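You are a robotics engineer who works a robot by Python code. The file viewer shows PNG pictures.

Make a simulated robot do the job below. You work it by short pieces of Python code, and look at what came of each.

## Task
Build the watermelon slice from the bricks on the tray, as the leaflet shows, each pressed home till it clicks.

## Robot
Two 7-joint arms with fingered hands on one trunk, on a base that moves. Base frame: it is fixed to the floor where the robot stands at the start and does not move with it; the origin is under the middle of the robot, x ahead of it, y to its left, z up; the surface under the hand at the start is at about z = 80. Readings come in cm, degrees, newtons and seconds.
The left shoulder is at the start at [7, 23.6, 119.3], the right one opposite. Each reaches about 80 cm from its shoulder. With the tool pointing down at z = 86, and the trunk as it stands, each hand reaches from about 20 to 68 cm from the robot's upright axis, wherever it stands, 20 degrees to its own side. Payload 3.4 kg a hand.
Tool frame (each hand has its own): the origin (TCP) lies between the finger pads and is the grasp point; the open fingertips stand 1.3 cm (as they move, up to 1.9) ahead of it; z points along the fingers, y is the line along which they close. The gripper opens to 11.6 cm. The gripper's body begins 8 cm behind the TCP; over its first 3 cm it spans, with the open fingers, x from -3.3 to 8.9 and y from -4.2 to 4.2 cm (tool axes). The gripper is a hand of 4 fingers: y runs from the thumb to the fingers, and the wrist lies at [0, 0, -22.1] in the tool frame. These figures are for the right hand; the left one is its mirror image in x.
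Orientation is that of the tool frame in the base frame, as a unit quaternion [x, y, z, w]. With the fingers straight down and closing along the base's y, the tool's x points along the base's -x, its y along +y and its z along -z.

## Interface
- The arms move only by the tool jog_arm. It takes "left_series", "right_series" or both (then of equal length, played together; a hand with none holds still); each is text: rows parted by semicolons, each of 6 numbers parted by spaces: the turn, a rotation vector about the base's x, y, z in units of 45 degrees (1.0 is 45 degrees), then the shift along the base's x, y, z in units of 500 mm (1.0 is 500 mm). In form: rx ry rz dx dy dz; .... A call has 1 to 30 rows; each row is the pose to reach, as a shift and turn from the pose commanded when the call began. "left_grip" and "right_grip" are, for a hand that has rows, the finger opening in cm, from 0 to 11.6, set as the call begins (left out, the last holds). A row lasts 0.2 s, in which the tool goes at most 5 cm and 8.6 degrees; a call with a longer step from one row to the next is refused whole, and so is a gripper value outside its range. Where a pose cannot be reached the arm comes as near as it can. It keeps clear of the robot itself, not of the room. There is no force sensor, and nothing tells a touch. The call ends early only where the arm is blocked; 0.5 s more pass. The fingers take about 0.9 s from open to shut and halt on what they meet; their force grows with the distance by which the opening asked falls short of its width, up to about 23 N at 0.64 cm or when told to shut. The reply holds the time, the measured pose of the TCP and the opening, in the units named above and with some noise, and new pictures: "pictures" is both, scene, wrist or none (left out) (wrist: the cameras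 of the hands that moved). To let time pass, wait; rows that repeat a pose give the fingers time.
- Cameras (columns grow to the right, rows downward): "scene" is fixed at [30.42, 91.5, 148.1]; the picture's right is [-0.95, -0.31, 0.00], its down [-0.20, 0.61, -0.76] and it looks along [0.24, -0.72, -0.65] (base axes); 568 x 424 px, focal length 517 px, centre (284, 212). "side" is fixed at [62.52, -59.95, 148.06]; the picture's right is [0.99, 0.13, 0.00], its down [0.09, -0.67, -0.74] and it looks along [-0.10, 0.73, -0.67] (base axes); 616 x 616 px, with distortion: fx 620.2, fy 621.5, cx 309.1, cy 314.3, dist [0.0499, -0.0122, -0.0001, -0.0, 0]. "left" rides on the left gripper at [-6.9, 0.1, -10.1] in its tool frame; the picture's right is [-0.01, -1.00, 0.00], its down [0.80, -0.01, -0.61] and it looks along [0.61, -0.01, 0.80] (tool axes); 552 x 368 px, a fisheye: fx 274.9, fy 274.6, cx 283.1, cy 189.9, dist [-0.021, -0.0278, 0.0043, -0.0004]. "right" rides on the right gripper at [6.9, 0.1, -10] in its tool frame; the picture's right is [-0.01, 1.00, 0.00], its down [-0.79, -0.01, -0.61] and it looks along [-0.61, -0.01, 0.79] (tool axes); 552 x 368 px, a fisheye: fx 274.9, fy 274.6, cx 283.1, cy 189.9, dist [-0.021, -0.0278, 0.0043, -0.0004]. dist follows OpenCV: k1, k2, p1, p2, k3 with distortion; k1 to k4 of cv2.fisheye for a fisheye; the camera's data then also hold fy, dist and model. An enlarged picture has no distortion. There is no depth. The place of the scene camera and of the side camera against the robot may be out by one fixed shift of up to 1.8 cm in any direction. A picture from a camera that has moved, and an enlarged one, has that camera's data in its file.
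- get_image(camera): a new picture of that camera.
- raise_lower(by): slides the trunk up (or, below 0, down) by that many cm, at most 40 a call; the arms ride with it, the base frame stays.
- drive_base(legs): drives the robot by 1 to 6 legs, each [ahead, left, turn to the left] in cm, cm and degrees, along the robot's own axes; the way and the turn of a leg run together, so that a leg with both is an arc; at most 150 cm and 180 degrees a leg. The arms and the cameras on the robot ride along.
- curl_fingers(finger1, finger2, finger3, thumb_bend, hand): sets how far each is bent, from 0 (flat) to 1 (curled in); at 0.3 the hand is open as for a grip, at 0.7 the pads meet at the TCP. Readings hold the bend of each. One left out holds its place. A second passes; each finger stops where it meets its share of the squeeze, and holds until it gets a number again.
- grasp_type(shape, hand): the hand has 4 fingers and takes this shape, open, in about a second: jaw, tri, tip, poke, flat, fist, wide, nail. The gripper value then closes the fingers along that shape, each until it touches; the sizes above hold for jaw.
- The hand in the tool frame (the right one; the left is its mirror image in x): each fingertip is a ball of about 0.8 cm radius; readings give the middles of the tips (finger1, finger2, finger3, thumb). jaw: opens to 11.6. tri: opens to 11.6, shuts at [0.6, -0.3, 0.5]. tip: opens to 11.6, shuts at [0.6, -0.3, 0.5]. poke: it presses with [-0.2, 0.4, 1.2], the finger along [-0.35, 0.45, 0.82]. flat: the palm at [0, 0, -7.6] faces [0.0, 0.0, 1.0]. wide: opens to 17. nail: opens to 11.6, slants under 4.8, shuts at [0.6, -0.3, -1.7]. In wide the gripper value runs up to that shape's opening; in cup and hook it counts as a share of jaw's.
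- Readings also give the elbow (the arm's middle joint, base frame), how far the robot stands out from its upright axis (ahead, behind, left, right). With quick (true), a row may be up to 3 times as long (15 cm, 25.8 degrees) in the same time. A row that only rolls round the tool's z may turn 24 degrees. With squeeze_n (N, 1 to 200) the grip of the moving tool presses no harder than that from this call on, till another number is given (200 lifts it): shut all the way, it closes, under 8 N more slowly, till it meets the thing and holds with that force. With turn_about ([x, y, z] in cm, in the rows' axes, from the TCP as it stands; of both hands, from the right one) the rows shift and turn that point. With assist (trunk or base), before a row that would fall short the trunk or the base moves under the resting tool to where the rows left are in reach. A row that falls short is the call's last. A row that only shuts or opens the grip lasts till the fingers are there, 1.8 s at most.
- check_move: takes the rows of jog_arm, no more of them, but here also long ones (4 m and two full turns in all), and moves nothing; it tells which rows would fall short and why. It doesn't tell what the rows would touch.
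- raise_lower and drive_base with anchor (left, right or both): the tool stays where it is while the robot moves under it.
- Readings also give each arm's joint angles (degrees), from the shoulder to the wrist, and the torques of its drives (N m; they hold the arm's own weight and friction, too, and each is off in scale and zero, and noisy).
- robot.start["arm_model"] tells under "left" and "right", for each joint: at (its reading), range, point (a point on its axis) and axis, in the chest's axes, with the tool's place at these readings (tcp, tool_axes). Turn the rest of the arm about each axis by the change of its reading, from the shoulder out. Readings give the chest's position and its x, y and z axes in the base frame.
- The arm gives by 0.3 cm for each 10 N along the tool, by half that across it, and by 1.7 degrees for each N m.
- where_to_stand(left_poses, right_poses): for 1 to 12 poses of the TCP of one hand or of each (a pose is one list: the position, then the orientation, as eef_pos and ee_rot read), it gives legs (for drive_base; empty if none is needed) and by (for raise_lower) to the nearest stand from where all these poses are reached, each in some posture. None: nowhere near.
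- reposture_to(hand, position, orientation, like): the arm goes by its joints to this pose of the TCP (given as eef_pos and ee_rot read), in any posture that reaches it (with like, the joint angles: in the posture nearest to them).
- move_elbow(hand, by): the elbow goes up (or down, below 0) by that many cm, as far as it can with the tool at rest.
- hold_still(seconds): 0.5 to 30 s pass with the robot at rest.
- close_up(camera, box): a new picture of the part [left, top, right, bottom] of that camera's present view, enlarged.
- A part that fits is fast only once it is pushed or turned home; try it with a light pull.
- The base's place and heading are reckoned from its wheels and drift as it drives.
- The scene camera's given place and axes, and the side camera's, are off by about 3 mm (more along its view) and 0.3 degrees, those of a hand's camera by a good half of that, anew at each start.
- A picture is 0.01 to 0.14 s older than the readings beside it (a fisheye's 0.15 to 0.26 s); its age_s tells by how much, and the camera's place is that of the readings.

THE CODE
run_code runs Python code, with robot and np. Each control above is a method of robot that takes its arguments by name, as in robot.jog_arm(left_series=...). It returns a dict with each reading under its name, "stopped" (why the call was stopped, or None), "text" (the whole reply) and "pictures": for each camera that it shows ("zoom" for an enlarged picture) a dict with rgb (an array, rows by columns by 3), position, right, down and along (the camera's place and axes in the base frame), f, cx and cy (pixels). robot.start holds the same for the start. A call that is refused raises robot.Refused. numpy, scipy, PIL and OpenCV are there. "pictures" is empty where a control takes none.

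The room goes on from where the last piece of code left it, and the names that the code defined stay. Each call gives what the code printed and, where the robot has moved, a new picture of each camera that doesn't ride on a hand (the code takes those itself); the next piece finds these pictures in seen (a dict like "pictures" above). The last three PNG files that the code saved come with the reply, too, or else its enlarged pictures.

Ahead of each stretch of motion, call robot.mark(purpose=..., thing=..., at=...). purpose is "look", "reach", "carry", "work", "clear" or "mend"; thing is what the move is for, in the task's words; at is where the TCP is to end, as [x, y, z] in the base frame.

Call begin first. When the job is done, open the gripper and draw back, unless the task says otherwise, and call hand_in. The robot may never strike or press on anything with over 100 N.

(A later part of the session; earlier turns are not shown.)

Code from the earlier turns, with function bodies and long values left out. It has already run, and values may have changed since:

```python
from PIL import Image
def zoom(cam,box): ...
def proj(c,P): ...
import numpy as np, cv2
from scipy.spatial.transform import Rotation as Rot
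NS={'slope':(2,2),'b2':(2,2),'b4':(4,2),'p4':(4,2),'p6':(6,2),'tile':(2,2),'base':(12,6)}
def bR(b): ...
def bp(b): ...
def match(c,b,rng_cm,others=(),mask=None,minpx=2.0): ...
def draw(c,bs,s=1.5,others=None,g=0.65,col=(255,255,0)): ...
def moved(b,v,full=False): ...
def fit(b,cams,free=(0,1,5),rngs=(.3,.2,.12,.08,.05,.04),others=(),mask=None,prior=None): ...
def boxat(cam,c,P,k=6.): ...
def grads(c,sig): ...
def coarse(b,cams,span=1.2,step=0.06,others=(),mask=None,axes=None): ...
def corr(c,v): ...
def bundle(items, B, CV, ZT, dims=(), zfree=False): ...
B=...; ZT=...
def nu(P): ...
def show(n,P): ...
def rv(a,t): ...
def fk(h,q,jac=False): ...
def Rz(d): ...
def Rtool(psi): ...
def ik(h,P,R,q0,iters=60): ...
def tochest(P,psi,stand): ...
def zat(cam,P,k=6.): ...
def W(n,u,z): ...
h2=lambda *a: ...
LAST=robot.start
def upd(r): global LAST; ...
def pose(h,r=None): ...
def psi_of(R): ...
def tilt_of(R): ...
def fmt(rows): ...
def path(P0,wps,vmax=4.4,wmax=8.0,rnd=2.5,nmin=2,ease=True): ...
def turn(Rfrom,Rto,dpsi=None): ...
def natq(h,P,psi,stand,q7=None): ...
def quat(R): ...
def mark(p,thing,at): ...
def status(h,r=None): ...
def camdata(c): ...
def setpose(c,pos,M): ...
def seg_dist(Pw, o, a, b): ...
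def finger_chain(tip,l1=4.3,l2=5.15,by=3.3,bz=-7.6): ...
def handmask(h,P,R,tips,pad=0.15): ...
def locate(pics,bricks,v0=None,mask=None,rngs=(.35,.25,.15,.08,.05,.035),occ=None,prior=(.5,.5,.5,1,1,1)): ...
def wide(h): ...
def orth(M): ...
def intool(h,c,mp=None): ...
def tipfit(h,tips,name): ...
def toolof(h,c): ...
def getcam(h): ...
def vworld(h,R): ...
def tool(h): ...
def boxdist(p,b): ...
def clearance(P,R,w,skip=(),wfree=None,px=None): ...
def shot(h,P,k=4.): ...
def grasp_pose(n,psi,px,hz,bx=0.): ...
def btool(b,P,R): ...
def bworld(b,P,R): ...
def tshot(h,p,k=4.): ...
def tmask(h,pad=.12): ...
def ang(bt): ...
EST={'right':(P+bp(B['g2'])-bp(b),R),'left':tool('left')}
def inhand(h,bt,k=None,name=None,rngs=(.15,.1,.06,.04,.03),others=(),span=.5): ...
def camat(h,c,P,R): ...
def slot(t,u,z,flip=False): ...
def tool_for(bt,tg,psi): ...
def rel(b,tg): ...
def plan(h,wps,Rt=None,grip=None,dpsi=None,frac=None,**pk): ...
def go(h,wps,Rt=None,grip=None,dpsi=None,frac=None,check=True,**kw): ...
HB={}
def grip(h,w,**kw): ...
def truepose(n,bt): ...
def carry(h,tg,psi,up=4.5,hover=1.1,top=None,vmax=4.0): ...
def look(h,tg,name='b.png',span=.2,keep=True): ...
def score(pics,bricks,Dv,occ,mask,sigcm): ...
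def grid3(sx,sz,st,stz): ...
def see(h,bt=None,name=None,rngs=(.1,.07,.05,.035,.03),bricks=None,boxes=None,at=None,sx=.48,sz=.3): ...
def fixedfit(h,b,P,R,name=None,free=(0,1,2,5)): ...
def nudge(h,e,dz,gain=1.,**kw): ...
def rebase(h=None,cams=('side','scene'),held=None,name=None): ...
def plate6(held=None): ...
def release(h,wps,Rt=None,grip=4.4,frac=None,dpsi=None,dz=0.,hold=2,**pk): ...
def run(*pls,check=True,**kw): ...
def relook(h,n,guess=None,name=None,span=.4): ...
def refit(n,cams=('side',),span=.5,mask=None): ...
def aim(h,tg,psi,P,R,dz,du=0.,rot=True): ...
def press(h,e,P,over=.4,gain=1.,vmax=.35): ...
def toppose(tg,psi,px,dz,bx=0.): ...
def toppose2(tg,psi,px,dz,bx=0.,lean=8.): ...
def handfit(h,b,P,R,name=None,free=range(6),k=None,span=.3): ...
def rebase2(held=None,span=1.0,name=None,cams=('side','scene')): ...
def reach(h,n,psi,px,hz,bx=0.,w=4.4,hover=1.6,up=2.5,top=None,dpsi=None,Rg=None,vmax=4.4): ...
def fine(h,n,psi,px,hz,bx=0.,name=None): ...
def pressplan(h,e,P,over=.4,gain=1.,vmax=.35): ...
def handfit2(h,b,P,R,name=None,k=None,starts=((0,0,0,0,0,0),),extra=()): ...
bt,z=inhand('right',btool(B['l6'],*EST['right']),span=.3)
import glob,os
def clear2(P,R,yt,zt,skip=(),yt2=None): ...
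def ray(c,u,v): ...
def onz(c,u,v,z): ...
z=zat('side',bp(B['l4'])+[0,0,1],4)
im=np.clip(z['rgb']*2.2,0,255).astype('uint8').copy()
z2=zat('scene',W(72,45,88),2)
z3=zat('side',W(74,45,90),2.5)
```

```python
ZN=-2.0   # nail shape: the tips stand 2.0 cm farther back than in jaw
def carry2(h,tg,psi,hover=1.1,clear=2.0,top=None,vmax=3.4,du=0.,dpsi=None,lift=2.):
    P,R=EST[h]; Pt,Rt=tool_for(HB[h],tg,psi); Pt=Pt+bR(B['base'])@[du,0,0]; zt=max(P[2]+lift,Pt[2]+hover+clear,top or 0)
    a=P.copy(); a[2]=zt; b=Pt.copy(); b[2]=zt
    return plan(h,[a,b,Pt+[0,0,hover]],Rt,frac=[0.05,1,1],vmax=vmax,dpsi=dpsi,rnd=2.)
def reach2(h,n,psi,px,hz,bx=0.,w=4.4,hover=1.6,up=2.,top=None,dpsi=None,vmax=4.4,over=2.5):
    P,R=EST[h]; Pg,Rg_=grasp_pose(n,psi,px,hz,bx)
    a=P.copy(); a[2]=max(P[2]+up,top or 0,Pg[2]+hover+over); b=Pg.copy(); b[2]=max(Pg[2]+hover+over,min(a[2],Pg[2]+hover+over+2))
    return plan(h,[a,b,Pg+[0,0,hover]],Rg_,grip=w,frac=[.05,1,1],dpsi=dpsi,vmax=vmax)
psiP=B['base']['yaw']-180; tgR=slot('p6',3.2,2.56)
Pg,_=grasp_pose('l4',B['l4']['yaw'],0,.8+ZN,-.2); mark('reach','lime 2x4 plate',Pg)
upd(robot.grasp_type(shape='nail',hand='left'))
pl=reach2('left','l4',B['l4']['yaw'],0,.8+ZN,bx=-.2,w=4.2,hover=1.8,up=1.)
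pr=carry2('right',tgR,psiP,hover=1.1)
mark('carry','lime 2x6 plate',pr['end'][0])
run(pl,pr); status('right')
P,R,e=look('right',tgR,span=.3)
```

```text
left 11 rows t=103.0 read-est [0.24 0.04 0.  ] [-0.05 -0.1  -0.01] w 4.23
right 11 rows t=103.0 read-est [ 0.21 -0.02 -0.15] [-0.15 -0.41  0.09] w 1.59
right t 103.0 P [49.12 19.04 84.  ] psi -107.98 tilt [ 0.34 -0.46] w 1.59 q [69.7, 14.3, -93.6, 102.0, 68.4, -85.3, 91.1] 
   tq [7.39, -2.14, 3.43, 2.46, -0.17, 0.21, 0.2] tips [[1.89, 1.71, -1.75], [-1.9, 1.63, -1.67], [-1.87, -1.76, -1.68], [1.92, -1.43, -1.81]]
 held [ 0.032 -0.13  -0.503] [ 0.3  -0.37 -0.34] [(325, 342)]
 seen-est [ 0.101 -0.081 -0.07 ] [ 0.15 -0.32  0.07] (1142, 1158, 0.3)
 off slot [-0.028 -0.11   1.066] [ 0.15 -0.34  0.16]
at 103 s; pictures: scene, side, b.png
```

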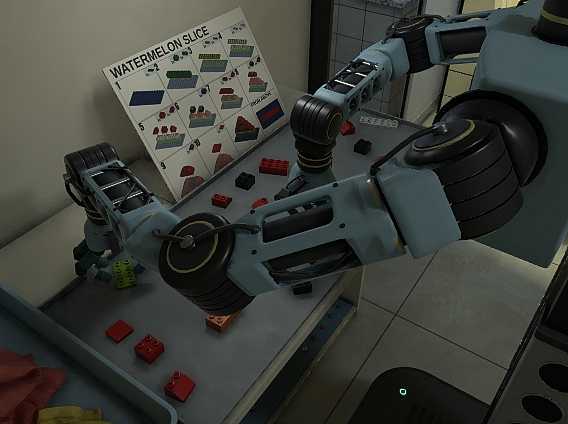

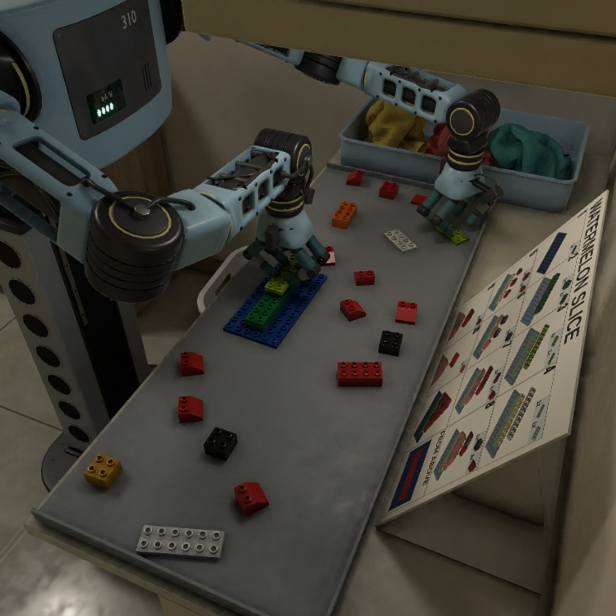

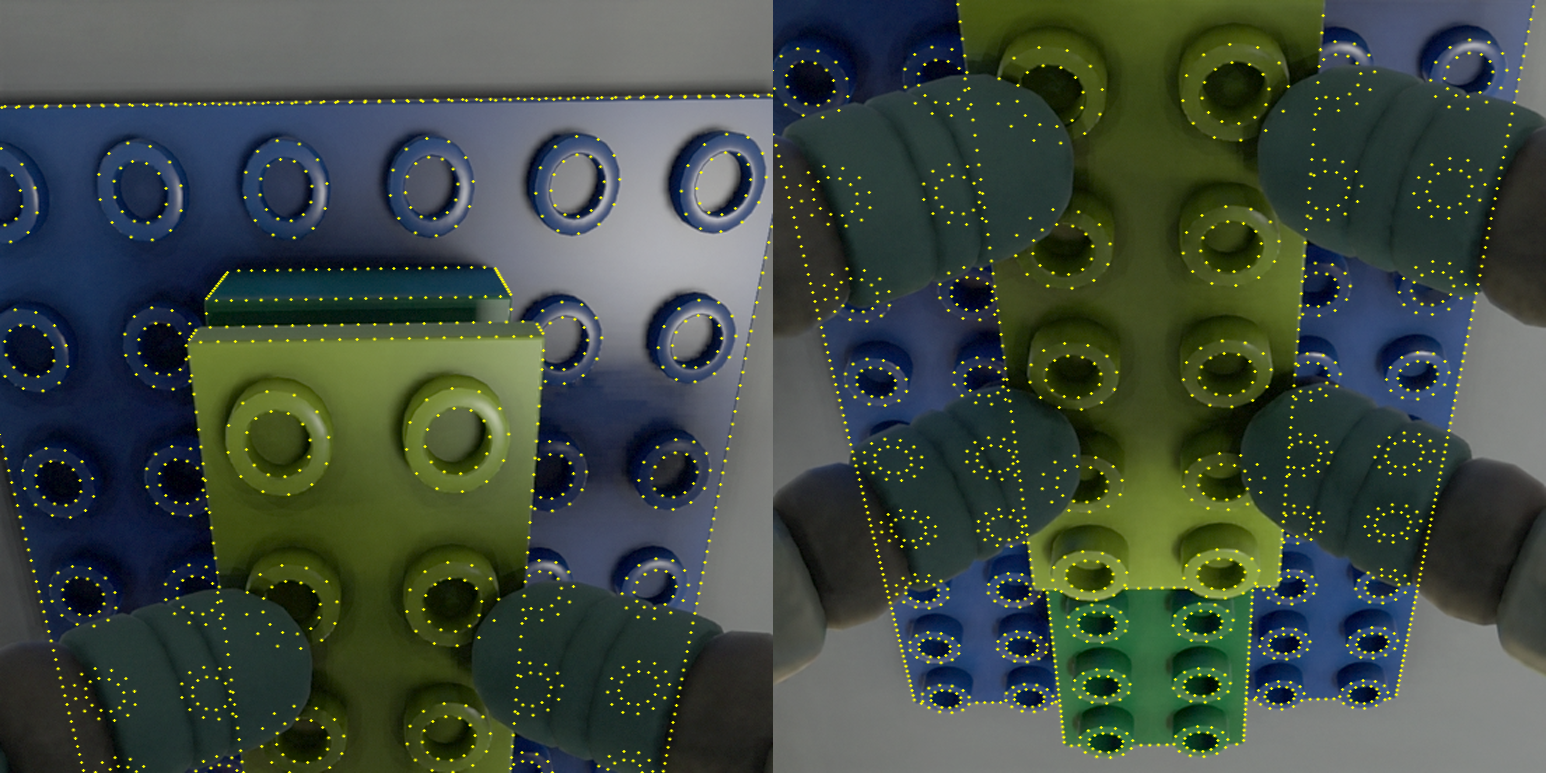

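```python
EST['right']=(P,EST['right'][1]); Pa,Ra=aim('right',tgR,psiP,P,R,.52)
Pg,Rg=fine('left','l4',B['l4']['yaw'],0,.62+ZN,bx=-.2,name='a.png')
run(plan('right',[Pa],Ra,vmax=.6),plan('left',[Pg],Rg,vmax=.8))
P,R,e=look('right',tgR)
relook('left','l4',name='a.png',span=.3); status('left')
```

```text
held [-0.29  -0.189  1.128] [ 0.19  0.03 -0.09] [(325, 331)]
 true-est [0.08 0.19 0.03] [ 0.09 -0.17 -0.09] read [0.24 0.04 0.  ]
right 4 rows t=104.4 read-est [ 0.2   0.04 -0.06] [ 0.38 -0.41  0.16] w 1.21
left 4 rows t=104.4 read-est [ 0.25 -0.23  0.15] [ 0.06 -0.15 -0.27] w 4.21
 held [ 0.076 -0.331 -0.404] [ 6.26 -0.   -0.64] [(240, 268)]
 seen-est [ 0.167 -0.1    0.052] [ 0.49 -0.3  -0.27] (1103, 1116, 0.3)
 off slot [0.001 0.01  0.473] [ 6.08 -0.73 -0.  ]
 held [-0.154  0.107 -0.68 ] [ 0.09  0.15 -0.05] [(328, 330)]
  tips on brick [[1.77, 2.54, 0.9], [-2.01, 2.68, 0.87], [-2.09, -2.78, 0.82], [1.72, -2.82, 0.82]]
left t 104.4 P [77.22 39.77 80.23] psi -50.05 tilt [ 0.06 -0.15] w 4.21 q [55.8, 35.2, -58.7, 59.5, 61.4, -83.9, 74.2] 
   tq [12.15, 1.88, 4.29, 1.91, -0.13, 0.19, 0.0] tips [[-1.92, 2.65, -1.57], [1.86, 2.79, -1.55], [1.93, -2.67, -1.51], [-1.88, -2.71, -1.5]]
at 104 s; pictures: scene, side, b.png, a.png
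```

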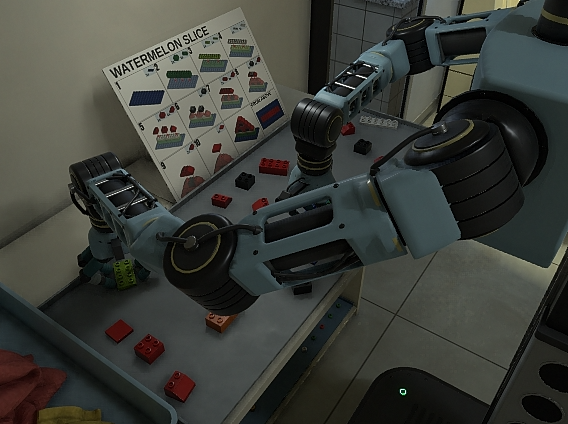

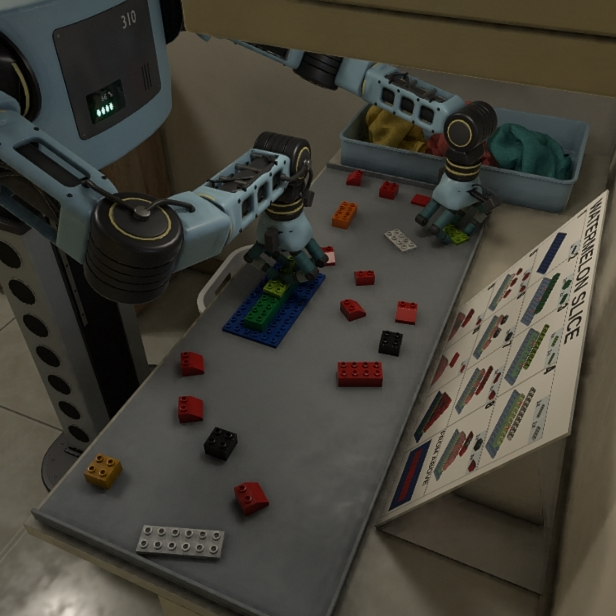

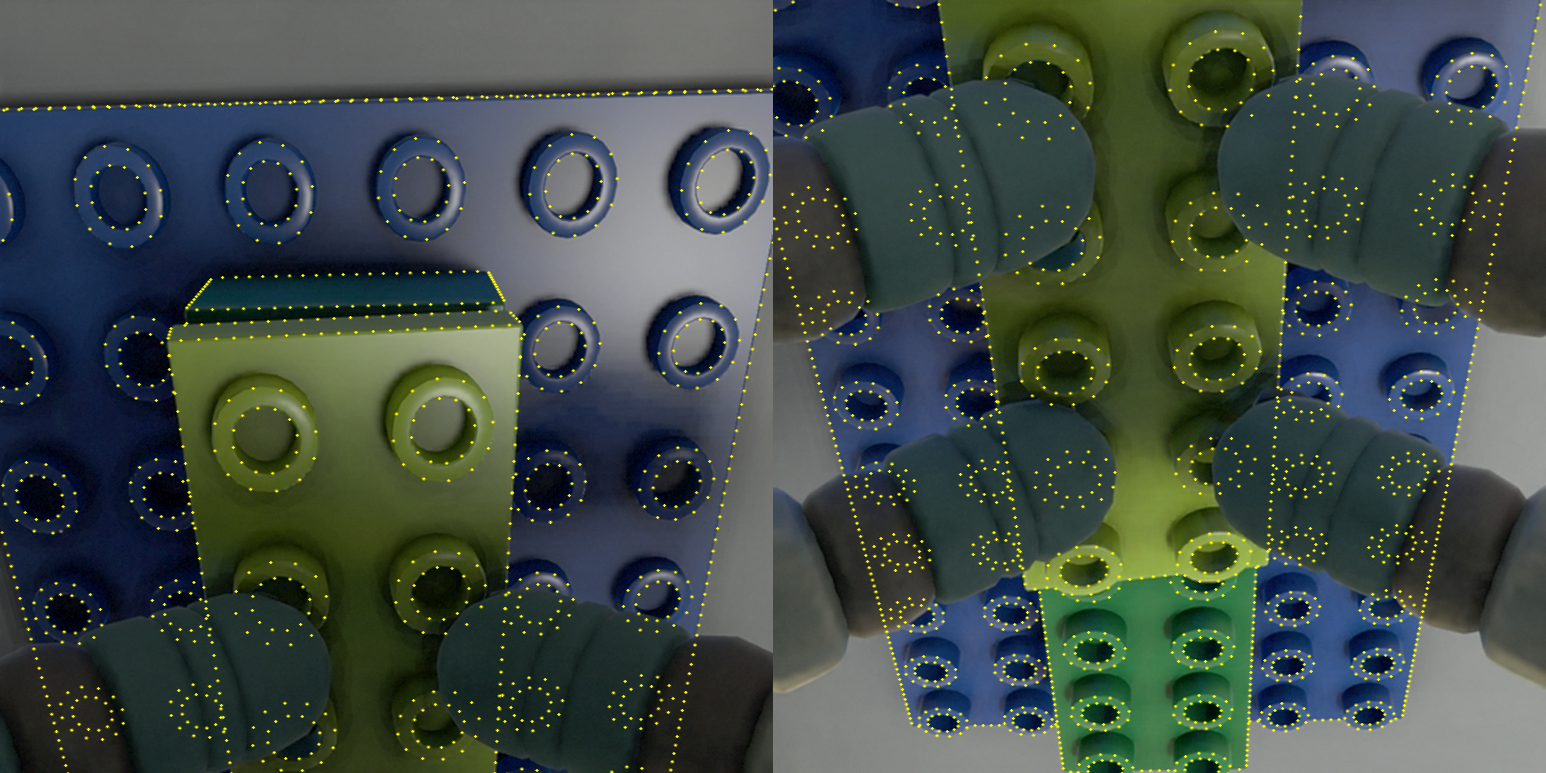

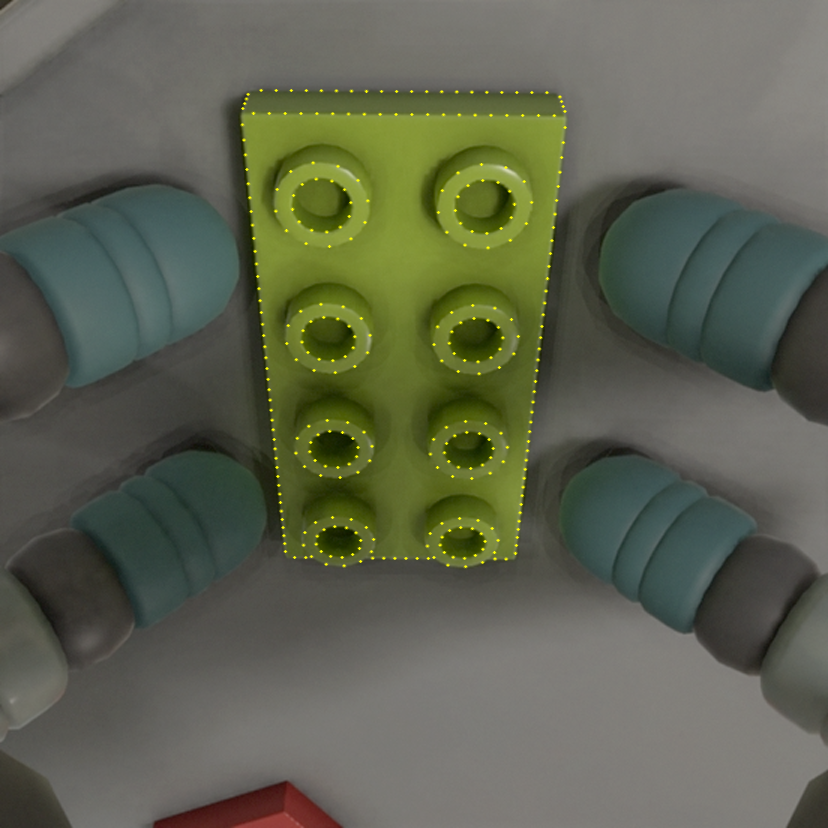

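```python
print([(bR(tgR).T@(P+R@np.array(t)-bp(tgR))).round(2).tolist() for t in LAST['right_fingertips']])
EST['right']=(P,EST['right'][1])
Pa,Ra=toppose(tgR,psiP,0,1.45+ZN-.2); print(Pa-P)
mark('carry','lime 2x6 plate',Pa)
pr=release('right',[Pa],Ra,grip=2.9,hold=1,vmax=.3)
run(pr,plan('left',[EST['left'][0]],grip=0),squeeze_n=5)
status('right'); status('left')
P,R=see('right',None); g=handfit2('right',tgR,P,R,name='b.png',starts=[(0,0,.25,a,0,0) for a in(0,4)]); print(*rel(g,tgR),g['q'])
print([(bR(tgR).T@(P+R@np.array(t)-bp(tgR))).round(2).tolist() for t in LAST['right_fingertips']])
relook('left','l4',guess=HB['left'],name='a.png',span=.3)
```

```text
[[1.78, -1.62, 2.06], [-1.95, -1.56, 1.92], [-1.98, 0.94, 2.09], [1.86, 0.88, 1.98]]
[-0.284  0.169  0.284]
right 4 rows t=106.5 read-est [-0.06  0.17 -0.06] [-0.03 -0.16  0.  ] w 2.9
left 4 rows t=106.5 read-est [ 0.29 -0.26  0.2 ] [ 0.16 -0.2  -0.27] w 1.25
right t 106.5 P [48.74 19.28 83.81] psi -107.82 tilt [-0.03 -0.16] w 2.9 q [69.3, 13.5, -93.9, 101.8, 68.2, -85.8, 91.7] 
   tq [7.47, -1.29, 3.46, 3.01, -0.13, 0.21, 0.18] tips [[1.96, 2.17, -1.72], [-1.9, 2.31, -1.79], [-1.88, -2.24, -1.85], [1.89, -2.28, -1.71]]
left t 106.5 P [77.26 39.74 80.28] psi -50.05 tilt [ 0.16 -0.2 ] w 1.25 q [55.8, 35.2, -58.7, 59.5, 61.4, -83.9, 74.3] 
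   tq [10.4, 2.46, 3.57, 2.03, 0.07, -0.13, 0.01] tips [[-1.92, 1.14, -2.02], [1.9, 1.12, -1.99], [1.9, -1.09, -1.97], [-1.91, -1.2, -2.06]]
 seen-est [ 0.279 -0.163 -0.084] [-0.14 -0.99 -0.2 ] (858, 1861, 0.88)
[-0.118  0.361  0.297] [ 1.07 -0.28  2.09] [(386, 405)]
[[1.88, -2.46, 2.03], [-1.98, -2.59, 2.09], [-1.95, 1.96, 2.07], [1.82, 1.99, 1.94]]
 held [-0.058 -0.23  -0.638] [-0.01  0.35  0.44] [(146, 149)]
  tips on brick [[1.84, 1.38, 1.39], [-1.98, 1.34, 1.34], [-1.96, -0.87, 1.32], [1.85, -0.96, 1.43]]
at 107 s; pictures: scene, side, b.png, a.png
```

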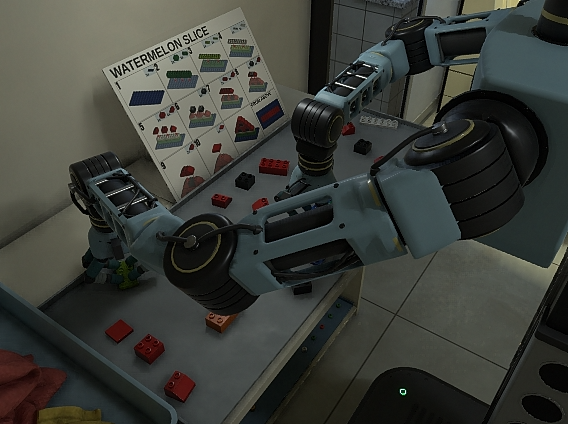

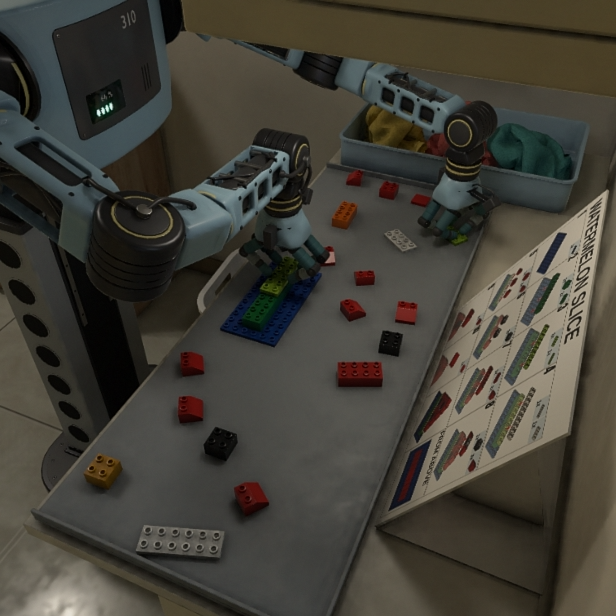

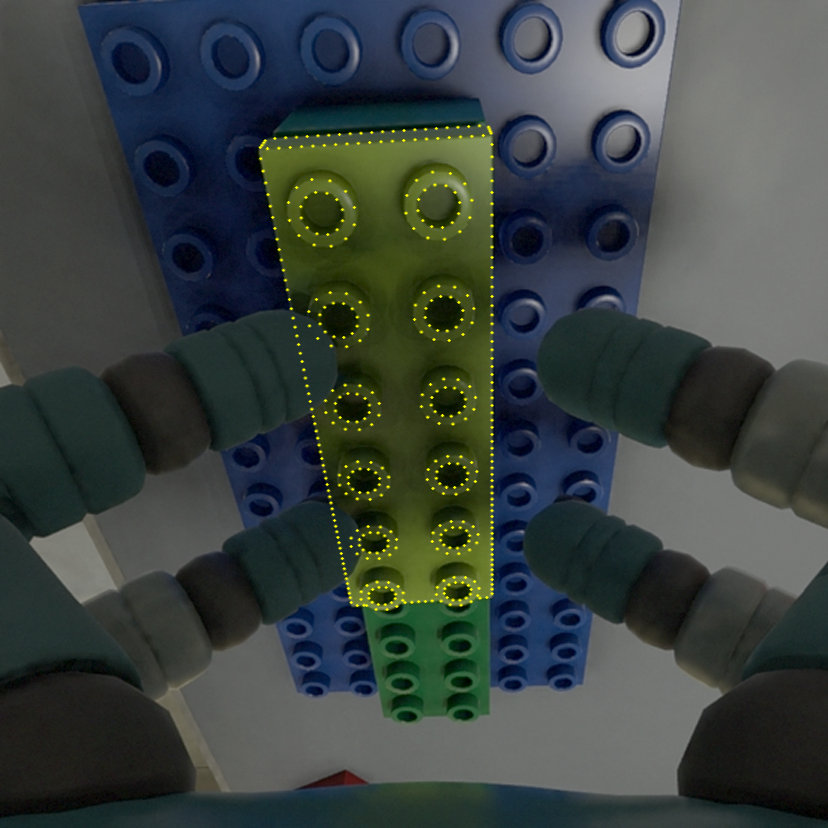

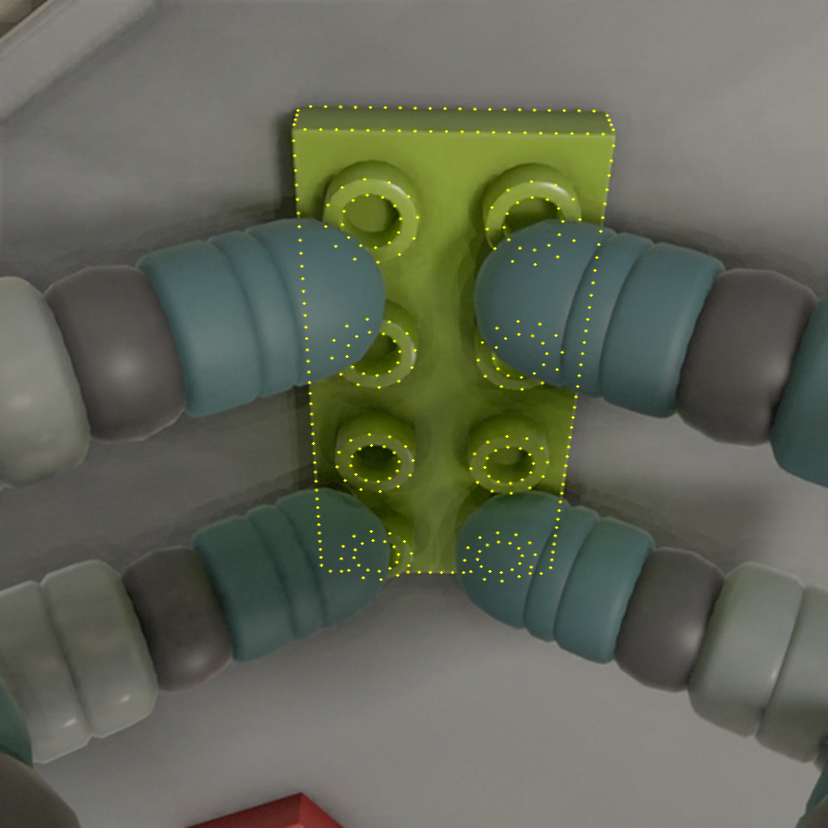

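```python
rebase2(held=tgR,span=.9); tgR=slot('p6',3.2,2.56); psiP=B['base']['yaw']-180
P,R=see('right',None); g=handfit2('right',tgR,P,R,starts=[(0,0,.25,a,0,0) for a in(0,2)]); print(*rel(g,tgR),g['q'])
print([(bR(tgR).T@(P+R@np.array(t)-bp(tgR))).round(2).tolist() for t in LAST['right_fingertips']])
def bright(z,k=2.,s=1100): return Image.fromarray(np.clip(255*(z['rgb']/255.*k)**.8,0,255).astype('uint8')).resize((s,s*z['rgb'].shape[0]//z['rgb'].shape[1]),Image.LANCZOS)
bright(zat('side',P+R@[-1.9,0,-1.7],8)).save('a.png')
bright(zat('side',P+R@[-1.9,2.2,-1.5],20)).save('b.png')
Pl,Rl=pose('left'); bright(zat('scene',Pl+Rl@[0,0,-2],10)).save('c.png')
```

```text
plate moved [0.017 0.79  0.   ] 2.22 [(1121, 1232), (87, 980)]
 seen-est [-0.206  0.142 -0.025] [ 0.14 -0.06 -0.12] (1433, 1834, 0.32)
[ 0.009 -0.     0.37 ] [ 2.   -0.35 -0.05] [(385, 405)]
[[1.9, -2.92, 2.05], [-1.97, -2.91, 2.11], [-1.76, 1.64, 2.17], [2.01, 1.53, 2.04]]
at 107 s; pictures: a.png, b.png, c.png
```

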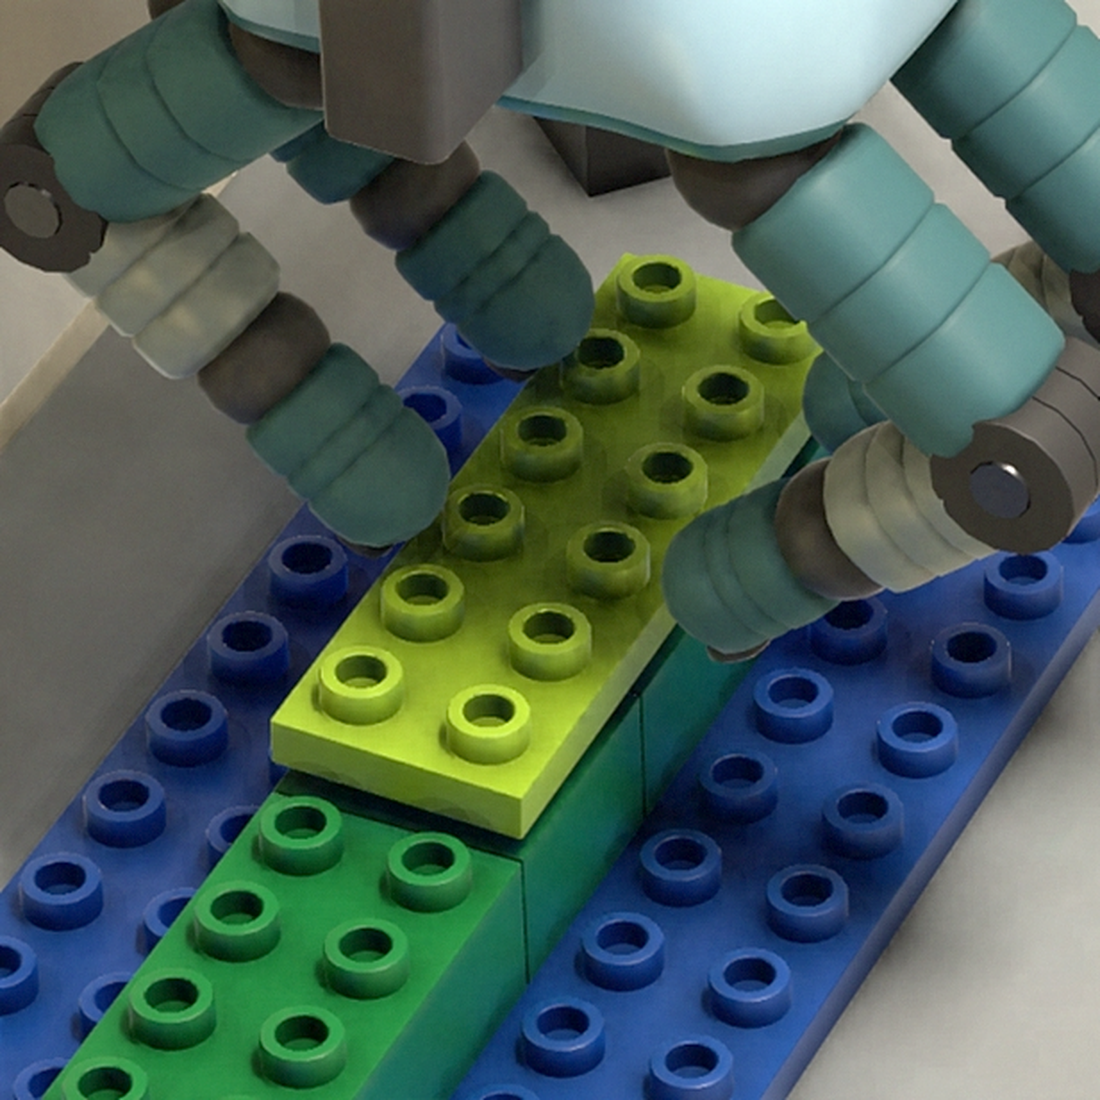

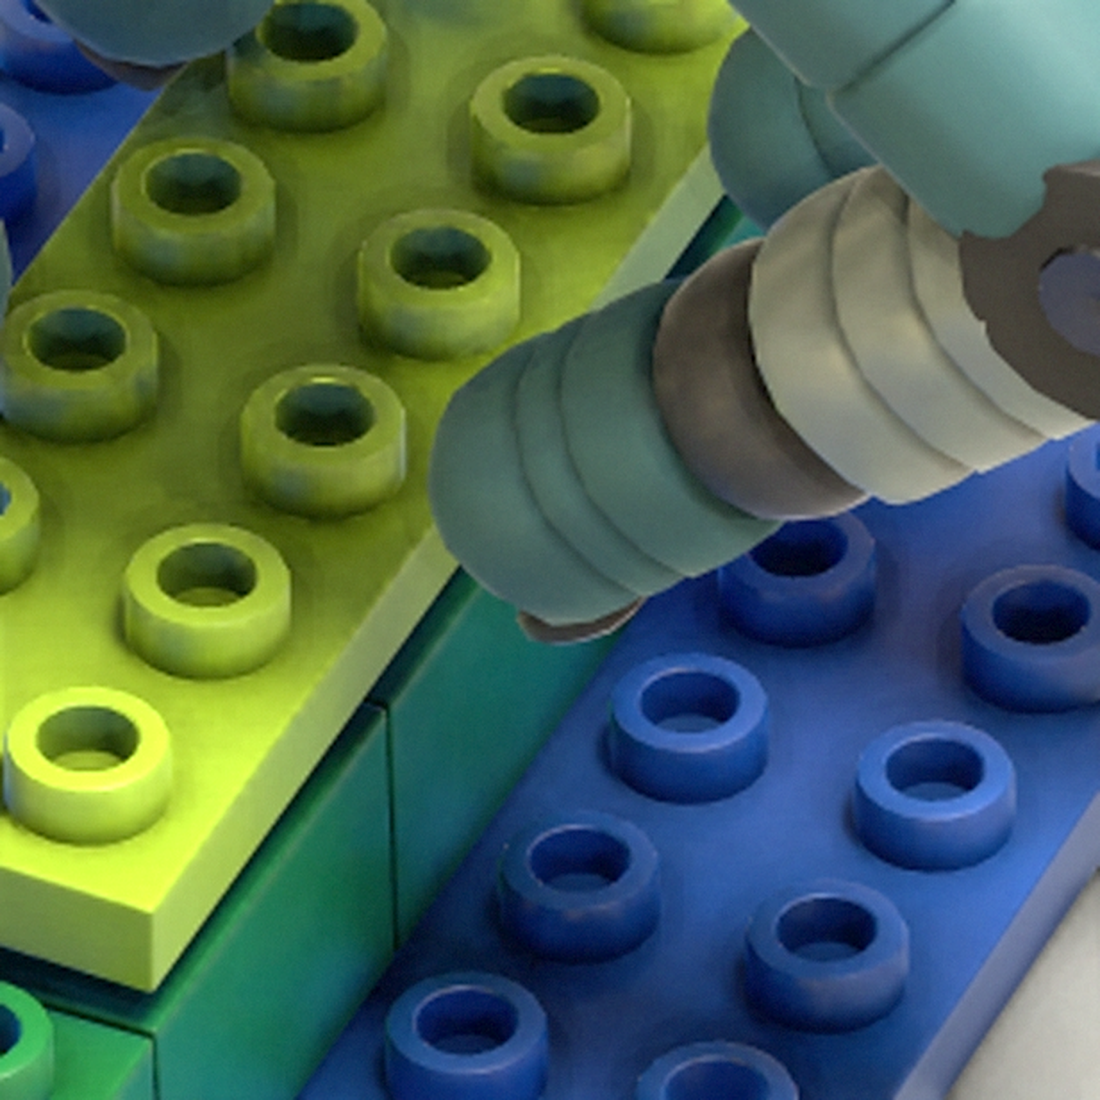

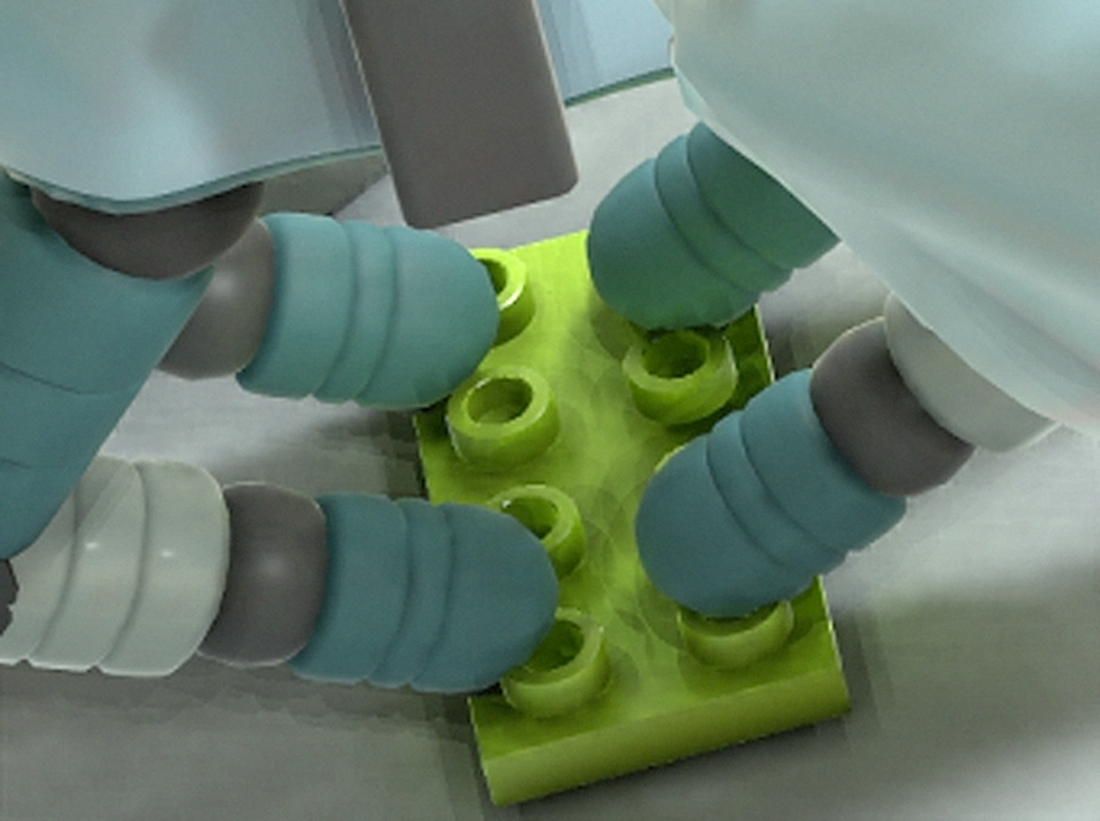

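```python
ZS=-2.2  # tips of the shut nail shape
EST['right']=(P,EST['right'][1])
Pa,Ra=toppose(tgR,psiP,0,1.85+ZS); mark('work','lime 2x6 plate',Pa)
Pl0=EST['left'][0]
run(plan('right',[np.r_[P[:2],Pa[2]],Pa],Ra,frac=[0,1],vmax=.6,rnd=.2,ease=False),plan('left',[Pl0+[0,0,1.25]],vmax=.7,ease=False))
status('left')
P,R=see('right',None); g=handfit2('right',tgR,P,R,starts=[(0,0,.3,a,0,0) for a in(0,2)]); print(*rel(g,tgR),g['q'])
print([(bR(tgR).T@(P+R@np.array(t)-bp(tgR))).round(2).tolist() for t in LAST['right_fingertips']])
bt,z=inhand('left',btool(B['l4'],*EST['left']),span=.7,name='a.png'); HB['left']=bt
print([(bR(bt).T@(np.array(t)-bp(bt))).round(2).tolist() for t in LAST['left_fingertips']])
```

```text
right 2 rows t=107.5 read-est [ 0.24 -0.    0.09] [-0.18 -0.14 -0.09] w 2.9
left 2 rows t=107.5 read-est [ 0.28 -0.27  0.  ] [ 0.1  -0.05 -0.16] w 0.0
left t 107.5 P [77.25 39.73 81.33] psi -49.95 tilt [ 0.1  -0.05] w 0.0 q [57.5, 36.5, -60.5, 61.1, 63.3, -84.7, 75.2] 
   tq [13.55, 1.8, 5.12, 2.25, 0.09, -0.03, -0.03] tips [[-1.9, 0.69, -1.73], [1.91, 0.95, -1.48], [1.97, -0.71, -1.73], [-1.91, -0.7, -1.59]]
 seen-est [ 0.045 -0.003  0.013] [0.04 0.03 0.08] (1521, 1931, 0.33)
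[0.011 0.006 0.366] [ 2.06 -0.33 -0.05] [(426, 443)]
[[1.97, -2.21, 2.49], [-1.89, -2.36, 2.55], [-1.87, 2.19, 2.62], [1.9, 2.24, 2.48]]
 held [ 0.075 -0.163  0.221] [ 4.19 -0.16 -0.26] [(86, 137)]
Traceback (most recent call last):
  File "code96", line 9, in <module>
    bt,z=inhand('left',btool(B['l4'],*EST['left']),span=.7,name='a.png'); HB['left']=bt
         ~~~~~~^^^^^^^^^^^^^^^^^^^^^^^^^^^^^^^^^^^^^^^^^^^^^^^^^^^^^^^^^
  File "code27", line 8, in inhand
    if name: Image.fromarray(draw(z,[b],1.5)).save(name)
                             ~~~~^^^^^^^^^^^
  File "code8", line 94, in draw
    a=cv2.resize(bright(c['rgb'],g),None,fx=s,fy=s,interpolation=cv2.INTER_CUBIC); o=np.array(c['position'])
                 ~~~~~~^^^^^^^^^^^^
  File "code95", line 4, in bright
    def bright(z,k=2.,s=1100): return Image.fromarray(np.clip(255*(z['rgb']/255.*k)**.8,0,255).astype('uint8')).resize((s,s*z['rgb'].shape[0]//z['rgb'].shape[1]),Image.LANCZOS)
                                                                   ~^^^^^^^
IndexError: only integers, slices (`:`), ellipsis (`...`), numpy.newaxis (`None`) and integer or boolean arrays are valid indices
at 108 s; pictures: scene, side, 554_zoom.png, 555_zoom.png, 556_zoom.png
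```

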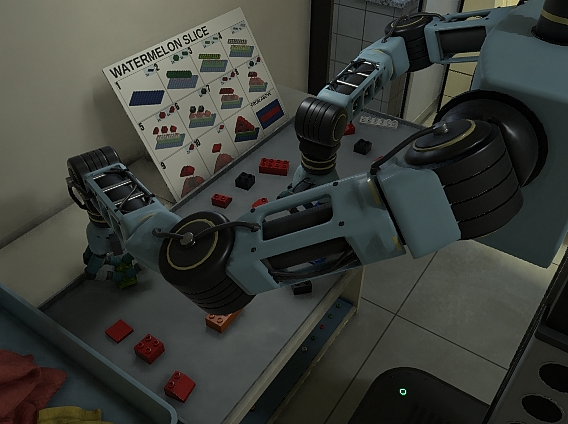

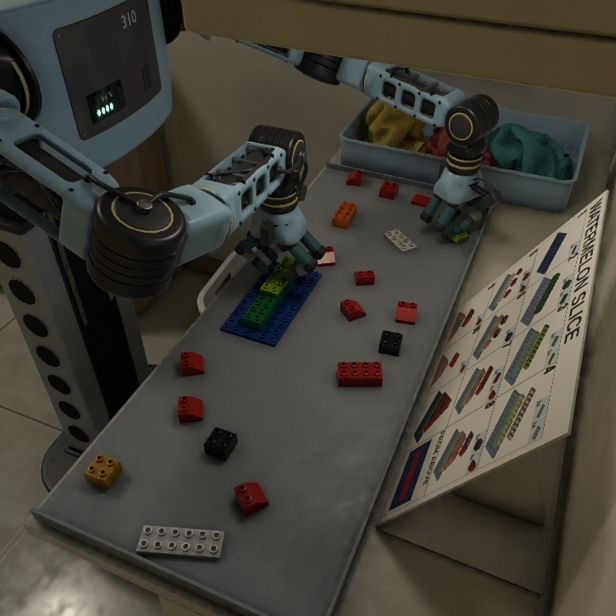

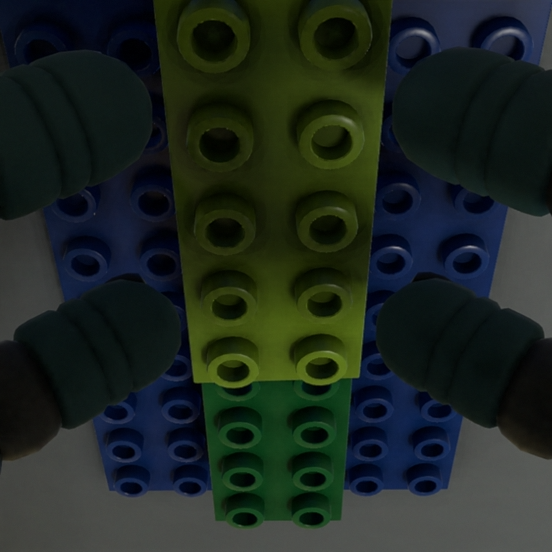

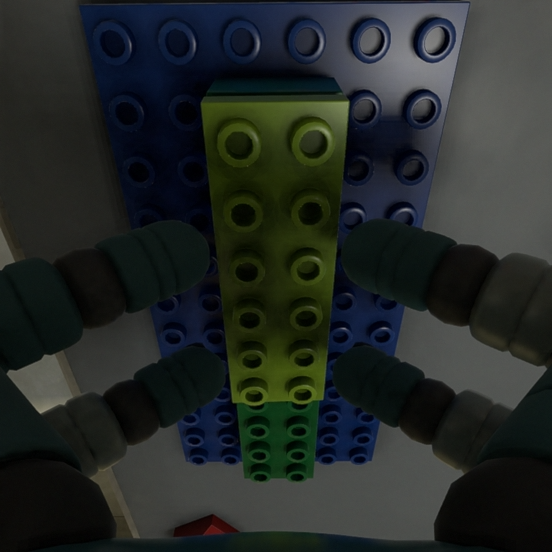

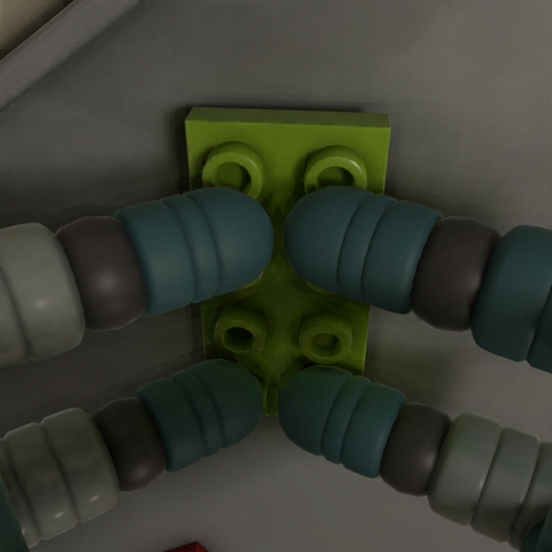

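```python
bri=bright
import linecache
src=None
for k in range(1,96):
    L=linecache.getlines('code%d'%k)
    for i,l in enumerate(L):
        if l.startswith('def bright(') and 's=1100' not in l:
            j=i+1
            while j<len(L) and L[j].startswith(' '): j+=1
            src=''.join(L[i:j])
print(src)
if src: exec(src)
else:
    def bright(a,g=1.): return np.clip(255*(a/255.*1.6)**.8,0,255).astype('uint8')
Pl,Rl=pose('left'); m=handmask('left',Pl,Rl,LAST['left_fingertips'],.3); refit('l4',mask=m,span=.7)
bt,z=inhand('left',btool(B['l4'],Pl-[.15,-.1,0],Rl),span=.4,name='a.png'); HB['left']=bt
print([(bR(bt).T@(np.array(t)-bp(bt))).round(2).tolist() for t in LAST['left_fingertips']])
```

```text
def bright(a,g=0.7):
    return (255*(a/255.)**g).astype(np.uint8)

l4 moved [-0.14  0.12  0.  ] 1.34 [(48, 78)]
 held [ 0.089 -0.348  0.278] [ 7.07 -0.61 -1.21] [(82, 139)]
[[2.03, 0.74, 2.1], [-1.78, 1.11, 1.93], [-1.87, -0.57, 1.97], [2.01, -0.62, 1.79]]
at 108 s; pictures: a.png
```

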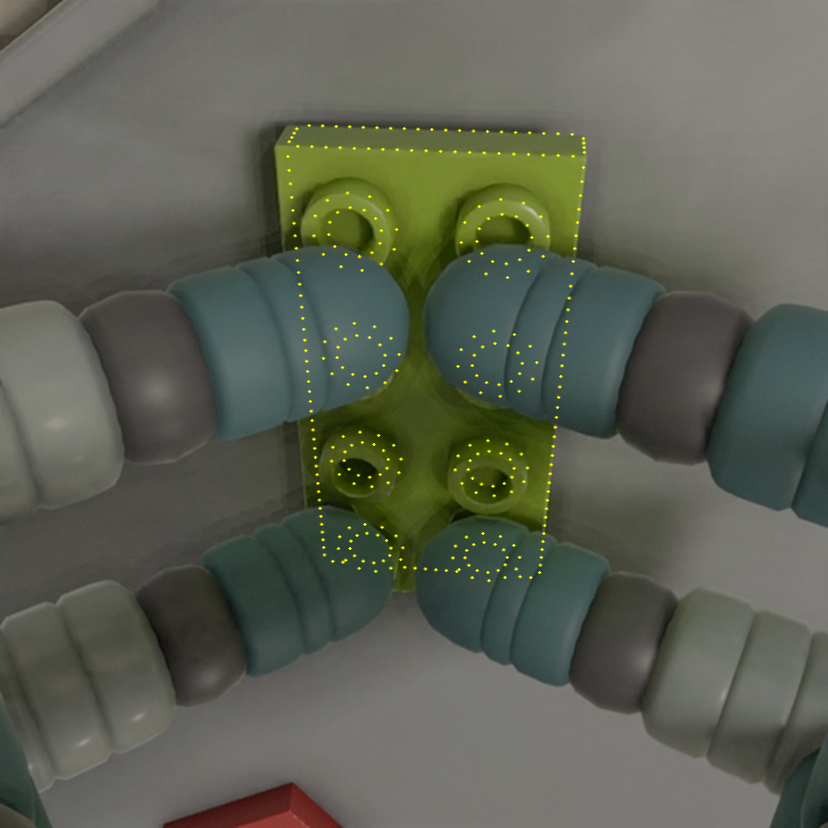

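```python
def inhand2(h,bt,starts,k=None,name=None,span=.4,others=()):
    k=k or {2:4.,4:2.6,6:2.}[NS[bt['t']][0]]; z=tshot(h,bp(bt)+bR(bt)@[0,0,1.],k); m=tmask(h); res=[]
    for s in starts:
        b=moved(bt,np.r_[s[:3],0,0,0]) if len(s)==3 else None
        b=dict(bt); b.update(x=bt['x']+s[0],y=bt['y']+s[1],z=bt['z']+s[2])
        if len(s)>3: b['R']=Rot.from_rotvec(np.radians(s[3:])).as_matrix()@bR(bt)
        c=coarse(b,[z],span=span,step=.05,mask=m,others=others)
        res.append(fit(c,[z],free=range(6),mask=m,rngs=(.2,.15,.1,.06,.04,.03),others=others,prior=(.5,.5,.5,8,8,8)))
    b=max(res,key=lambda g:g['q'][0][0]/max(g['q'][0][1],1)); print(' held',bp(b).round(3),ang(b).round(2),b['q'])
    print('  tips on brick',[(bR(b).T@(np.array(t)-bp(b))).round(2).tolist() for t in LAST[h+'_fingertips']])
    if name: Image.fromarray(draw(z,[b],1.5)).save(name)
    return b
bt=btool(B['l4'],Pl-[.15,-.1,0],Rl); print(bp(bt))
HB['left']=inhand2('left',bt,[(0,0,dz,a,0,0) for dz in(0,-.3,-.6,-.9) for a in(0,5)],name='a.png')
bri(zat('scene',Pl+Rl@[0,0,-1],10)).save('b.png'); bri(zat('side',Pl+Rl@[0,0,-1],10)).save('c.png')
upd(robot.get_image(camera='left')); print(LAST['time_s'])
```

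```text
[ 0.195 -0.021  0.372]
 held [-0.056 -0.238 -0.227] [ 6.02  1.25 -0.71] [(126, 131)]
  tips on brick [[1.82, 0.74, 1.63], [-1.98, 1.08, 1.33], [-2.06, -0.6, 1.4], [1.82, -0.63, 1.35]]
107.5
at 108 s; pictures: a.png, b.png, c.png
```

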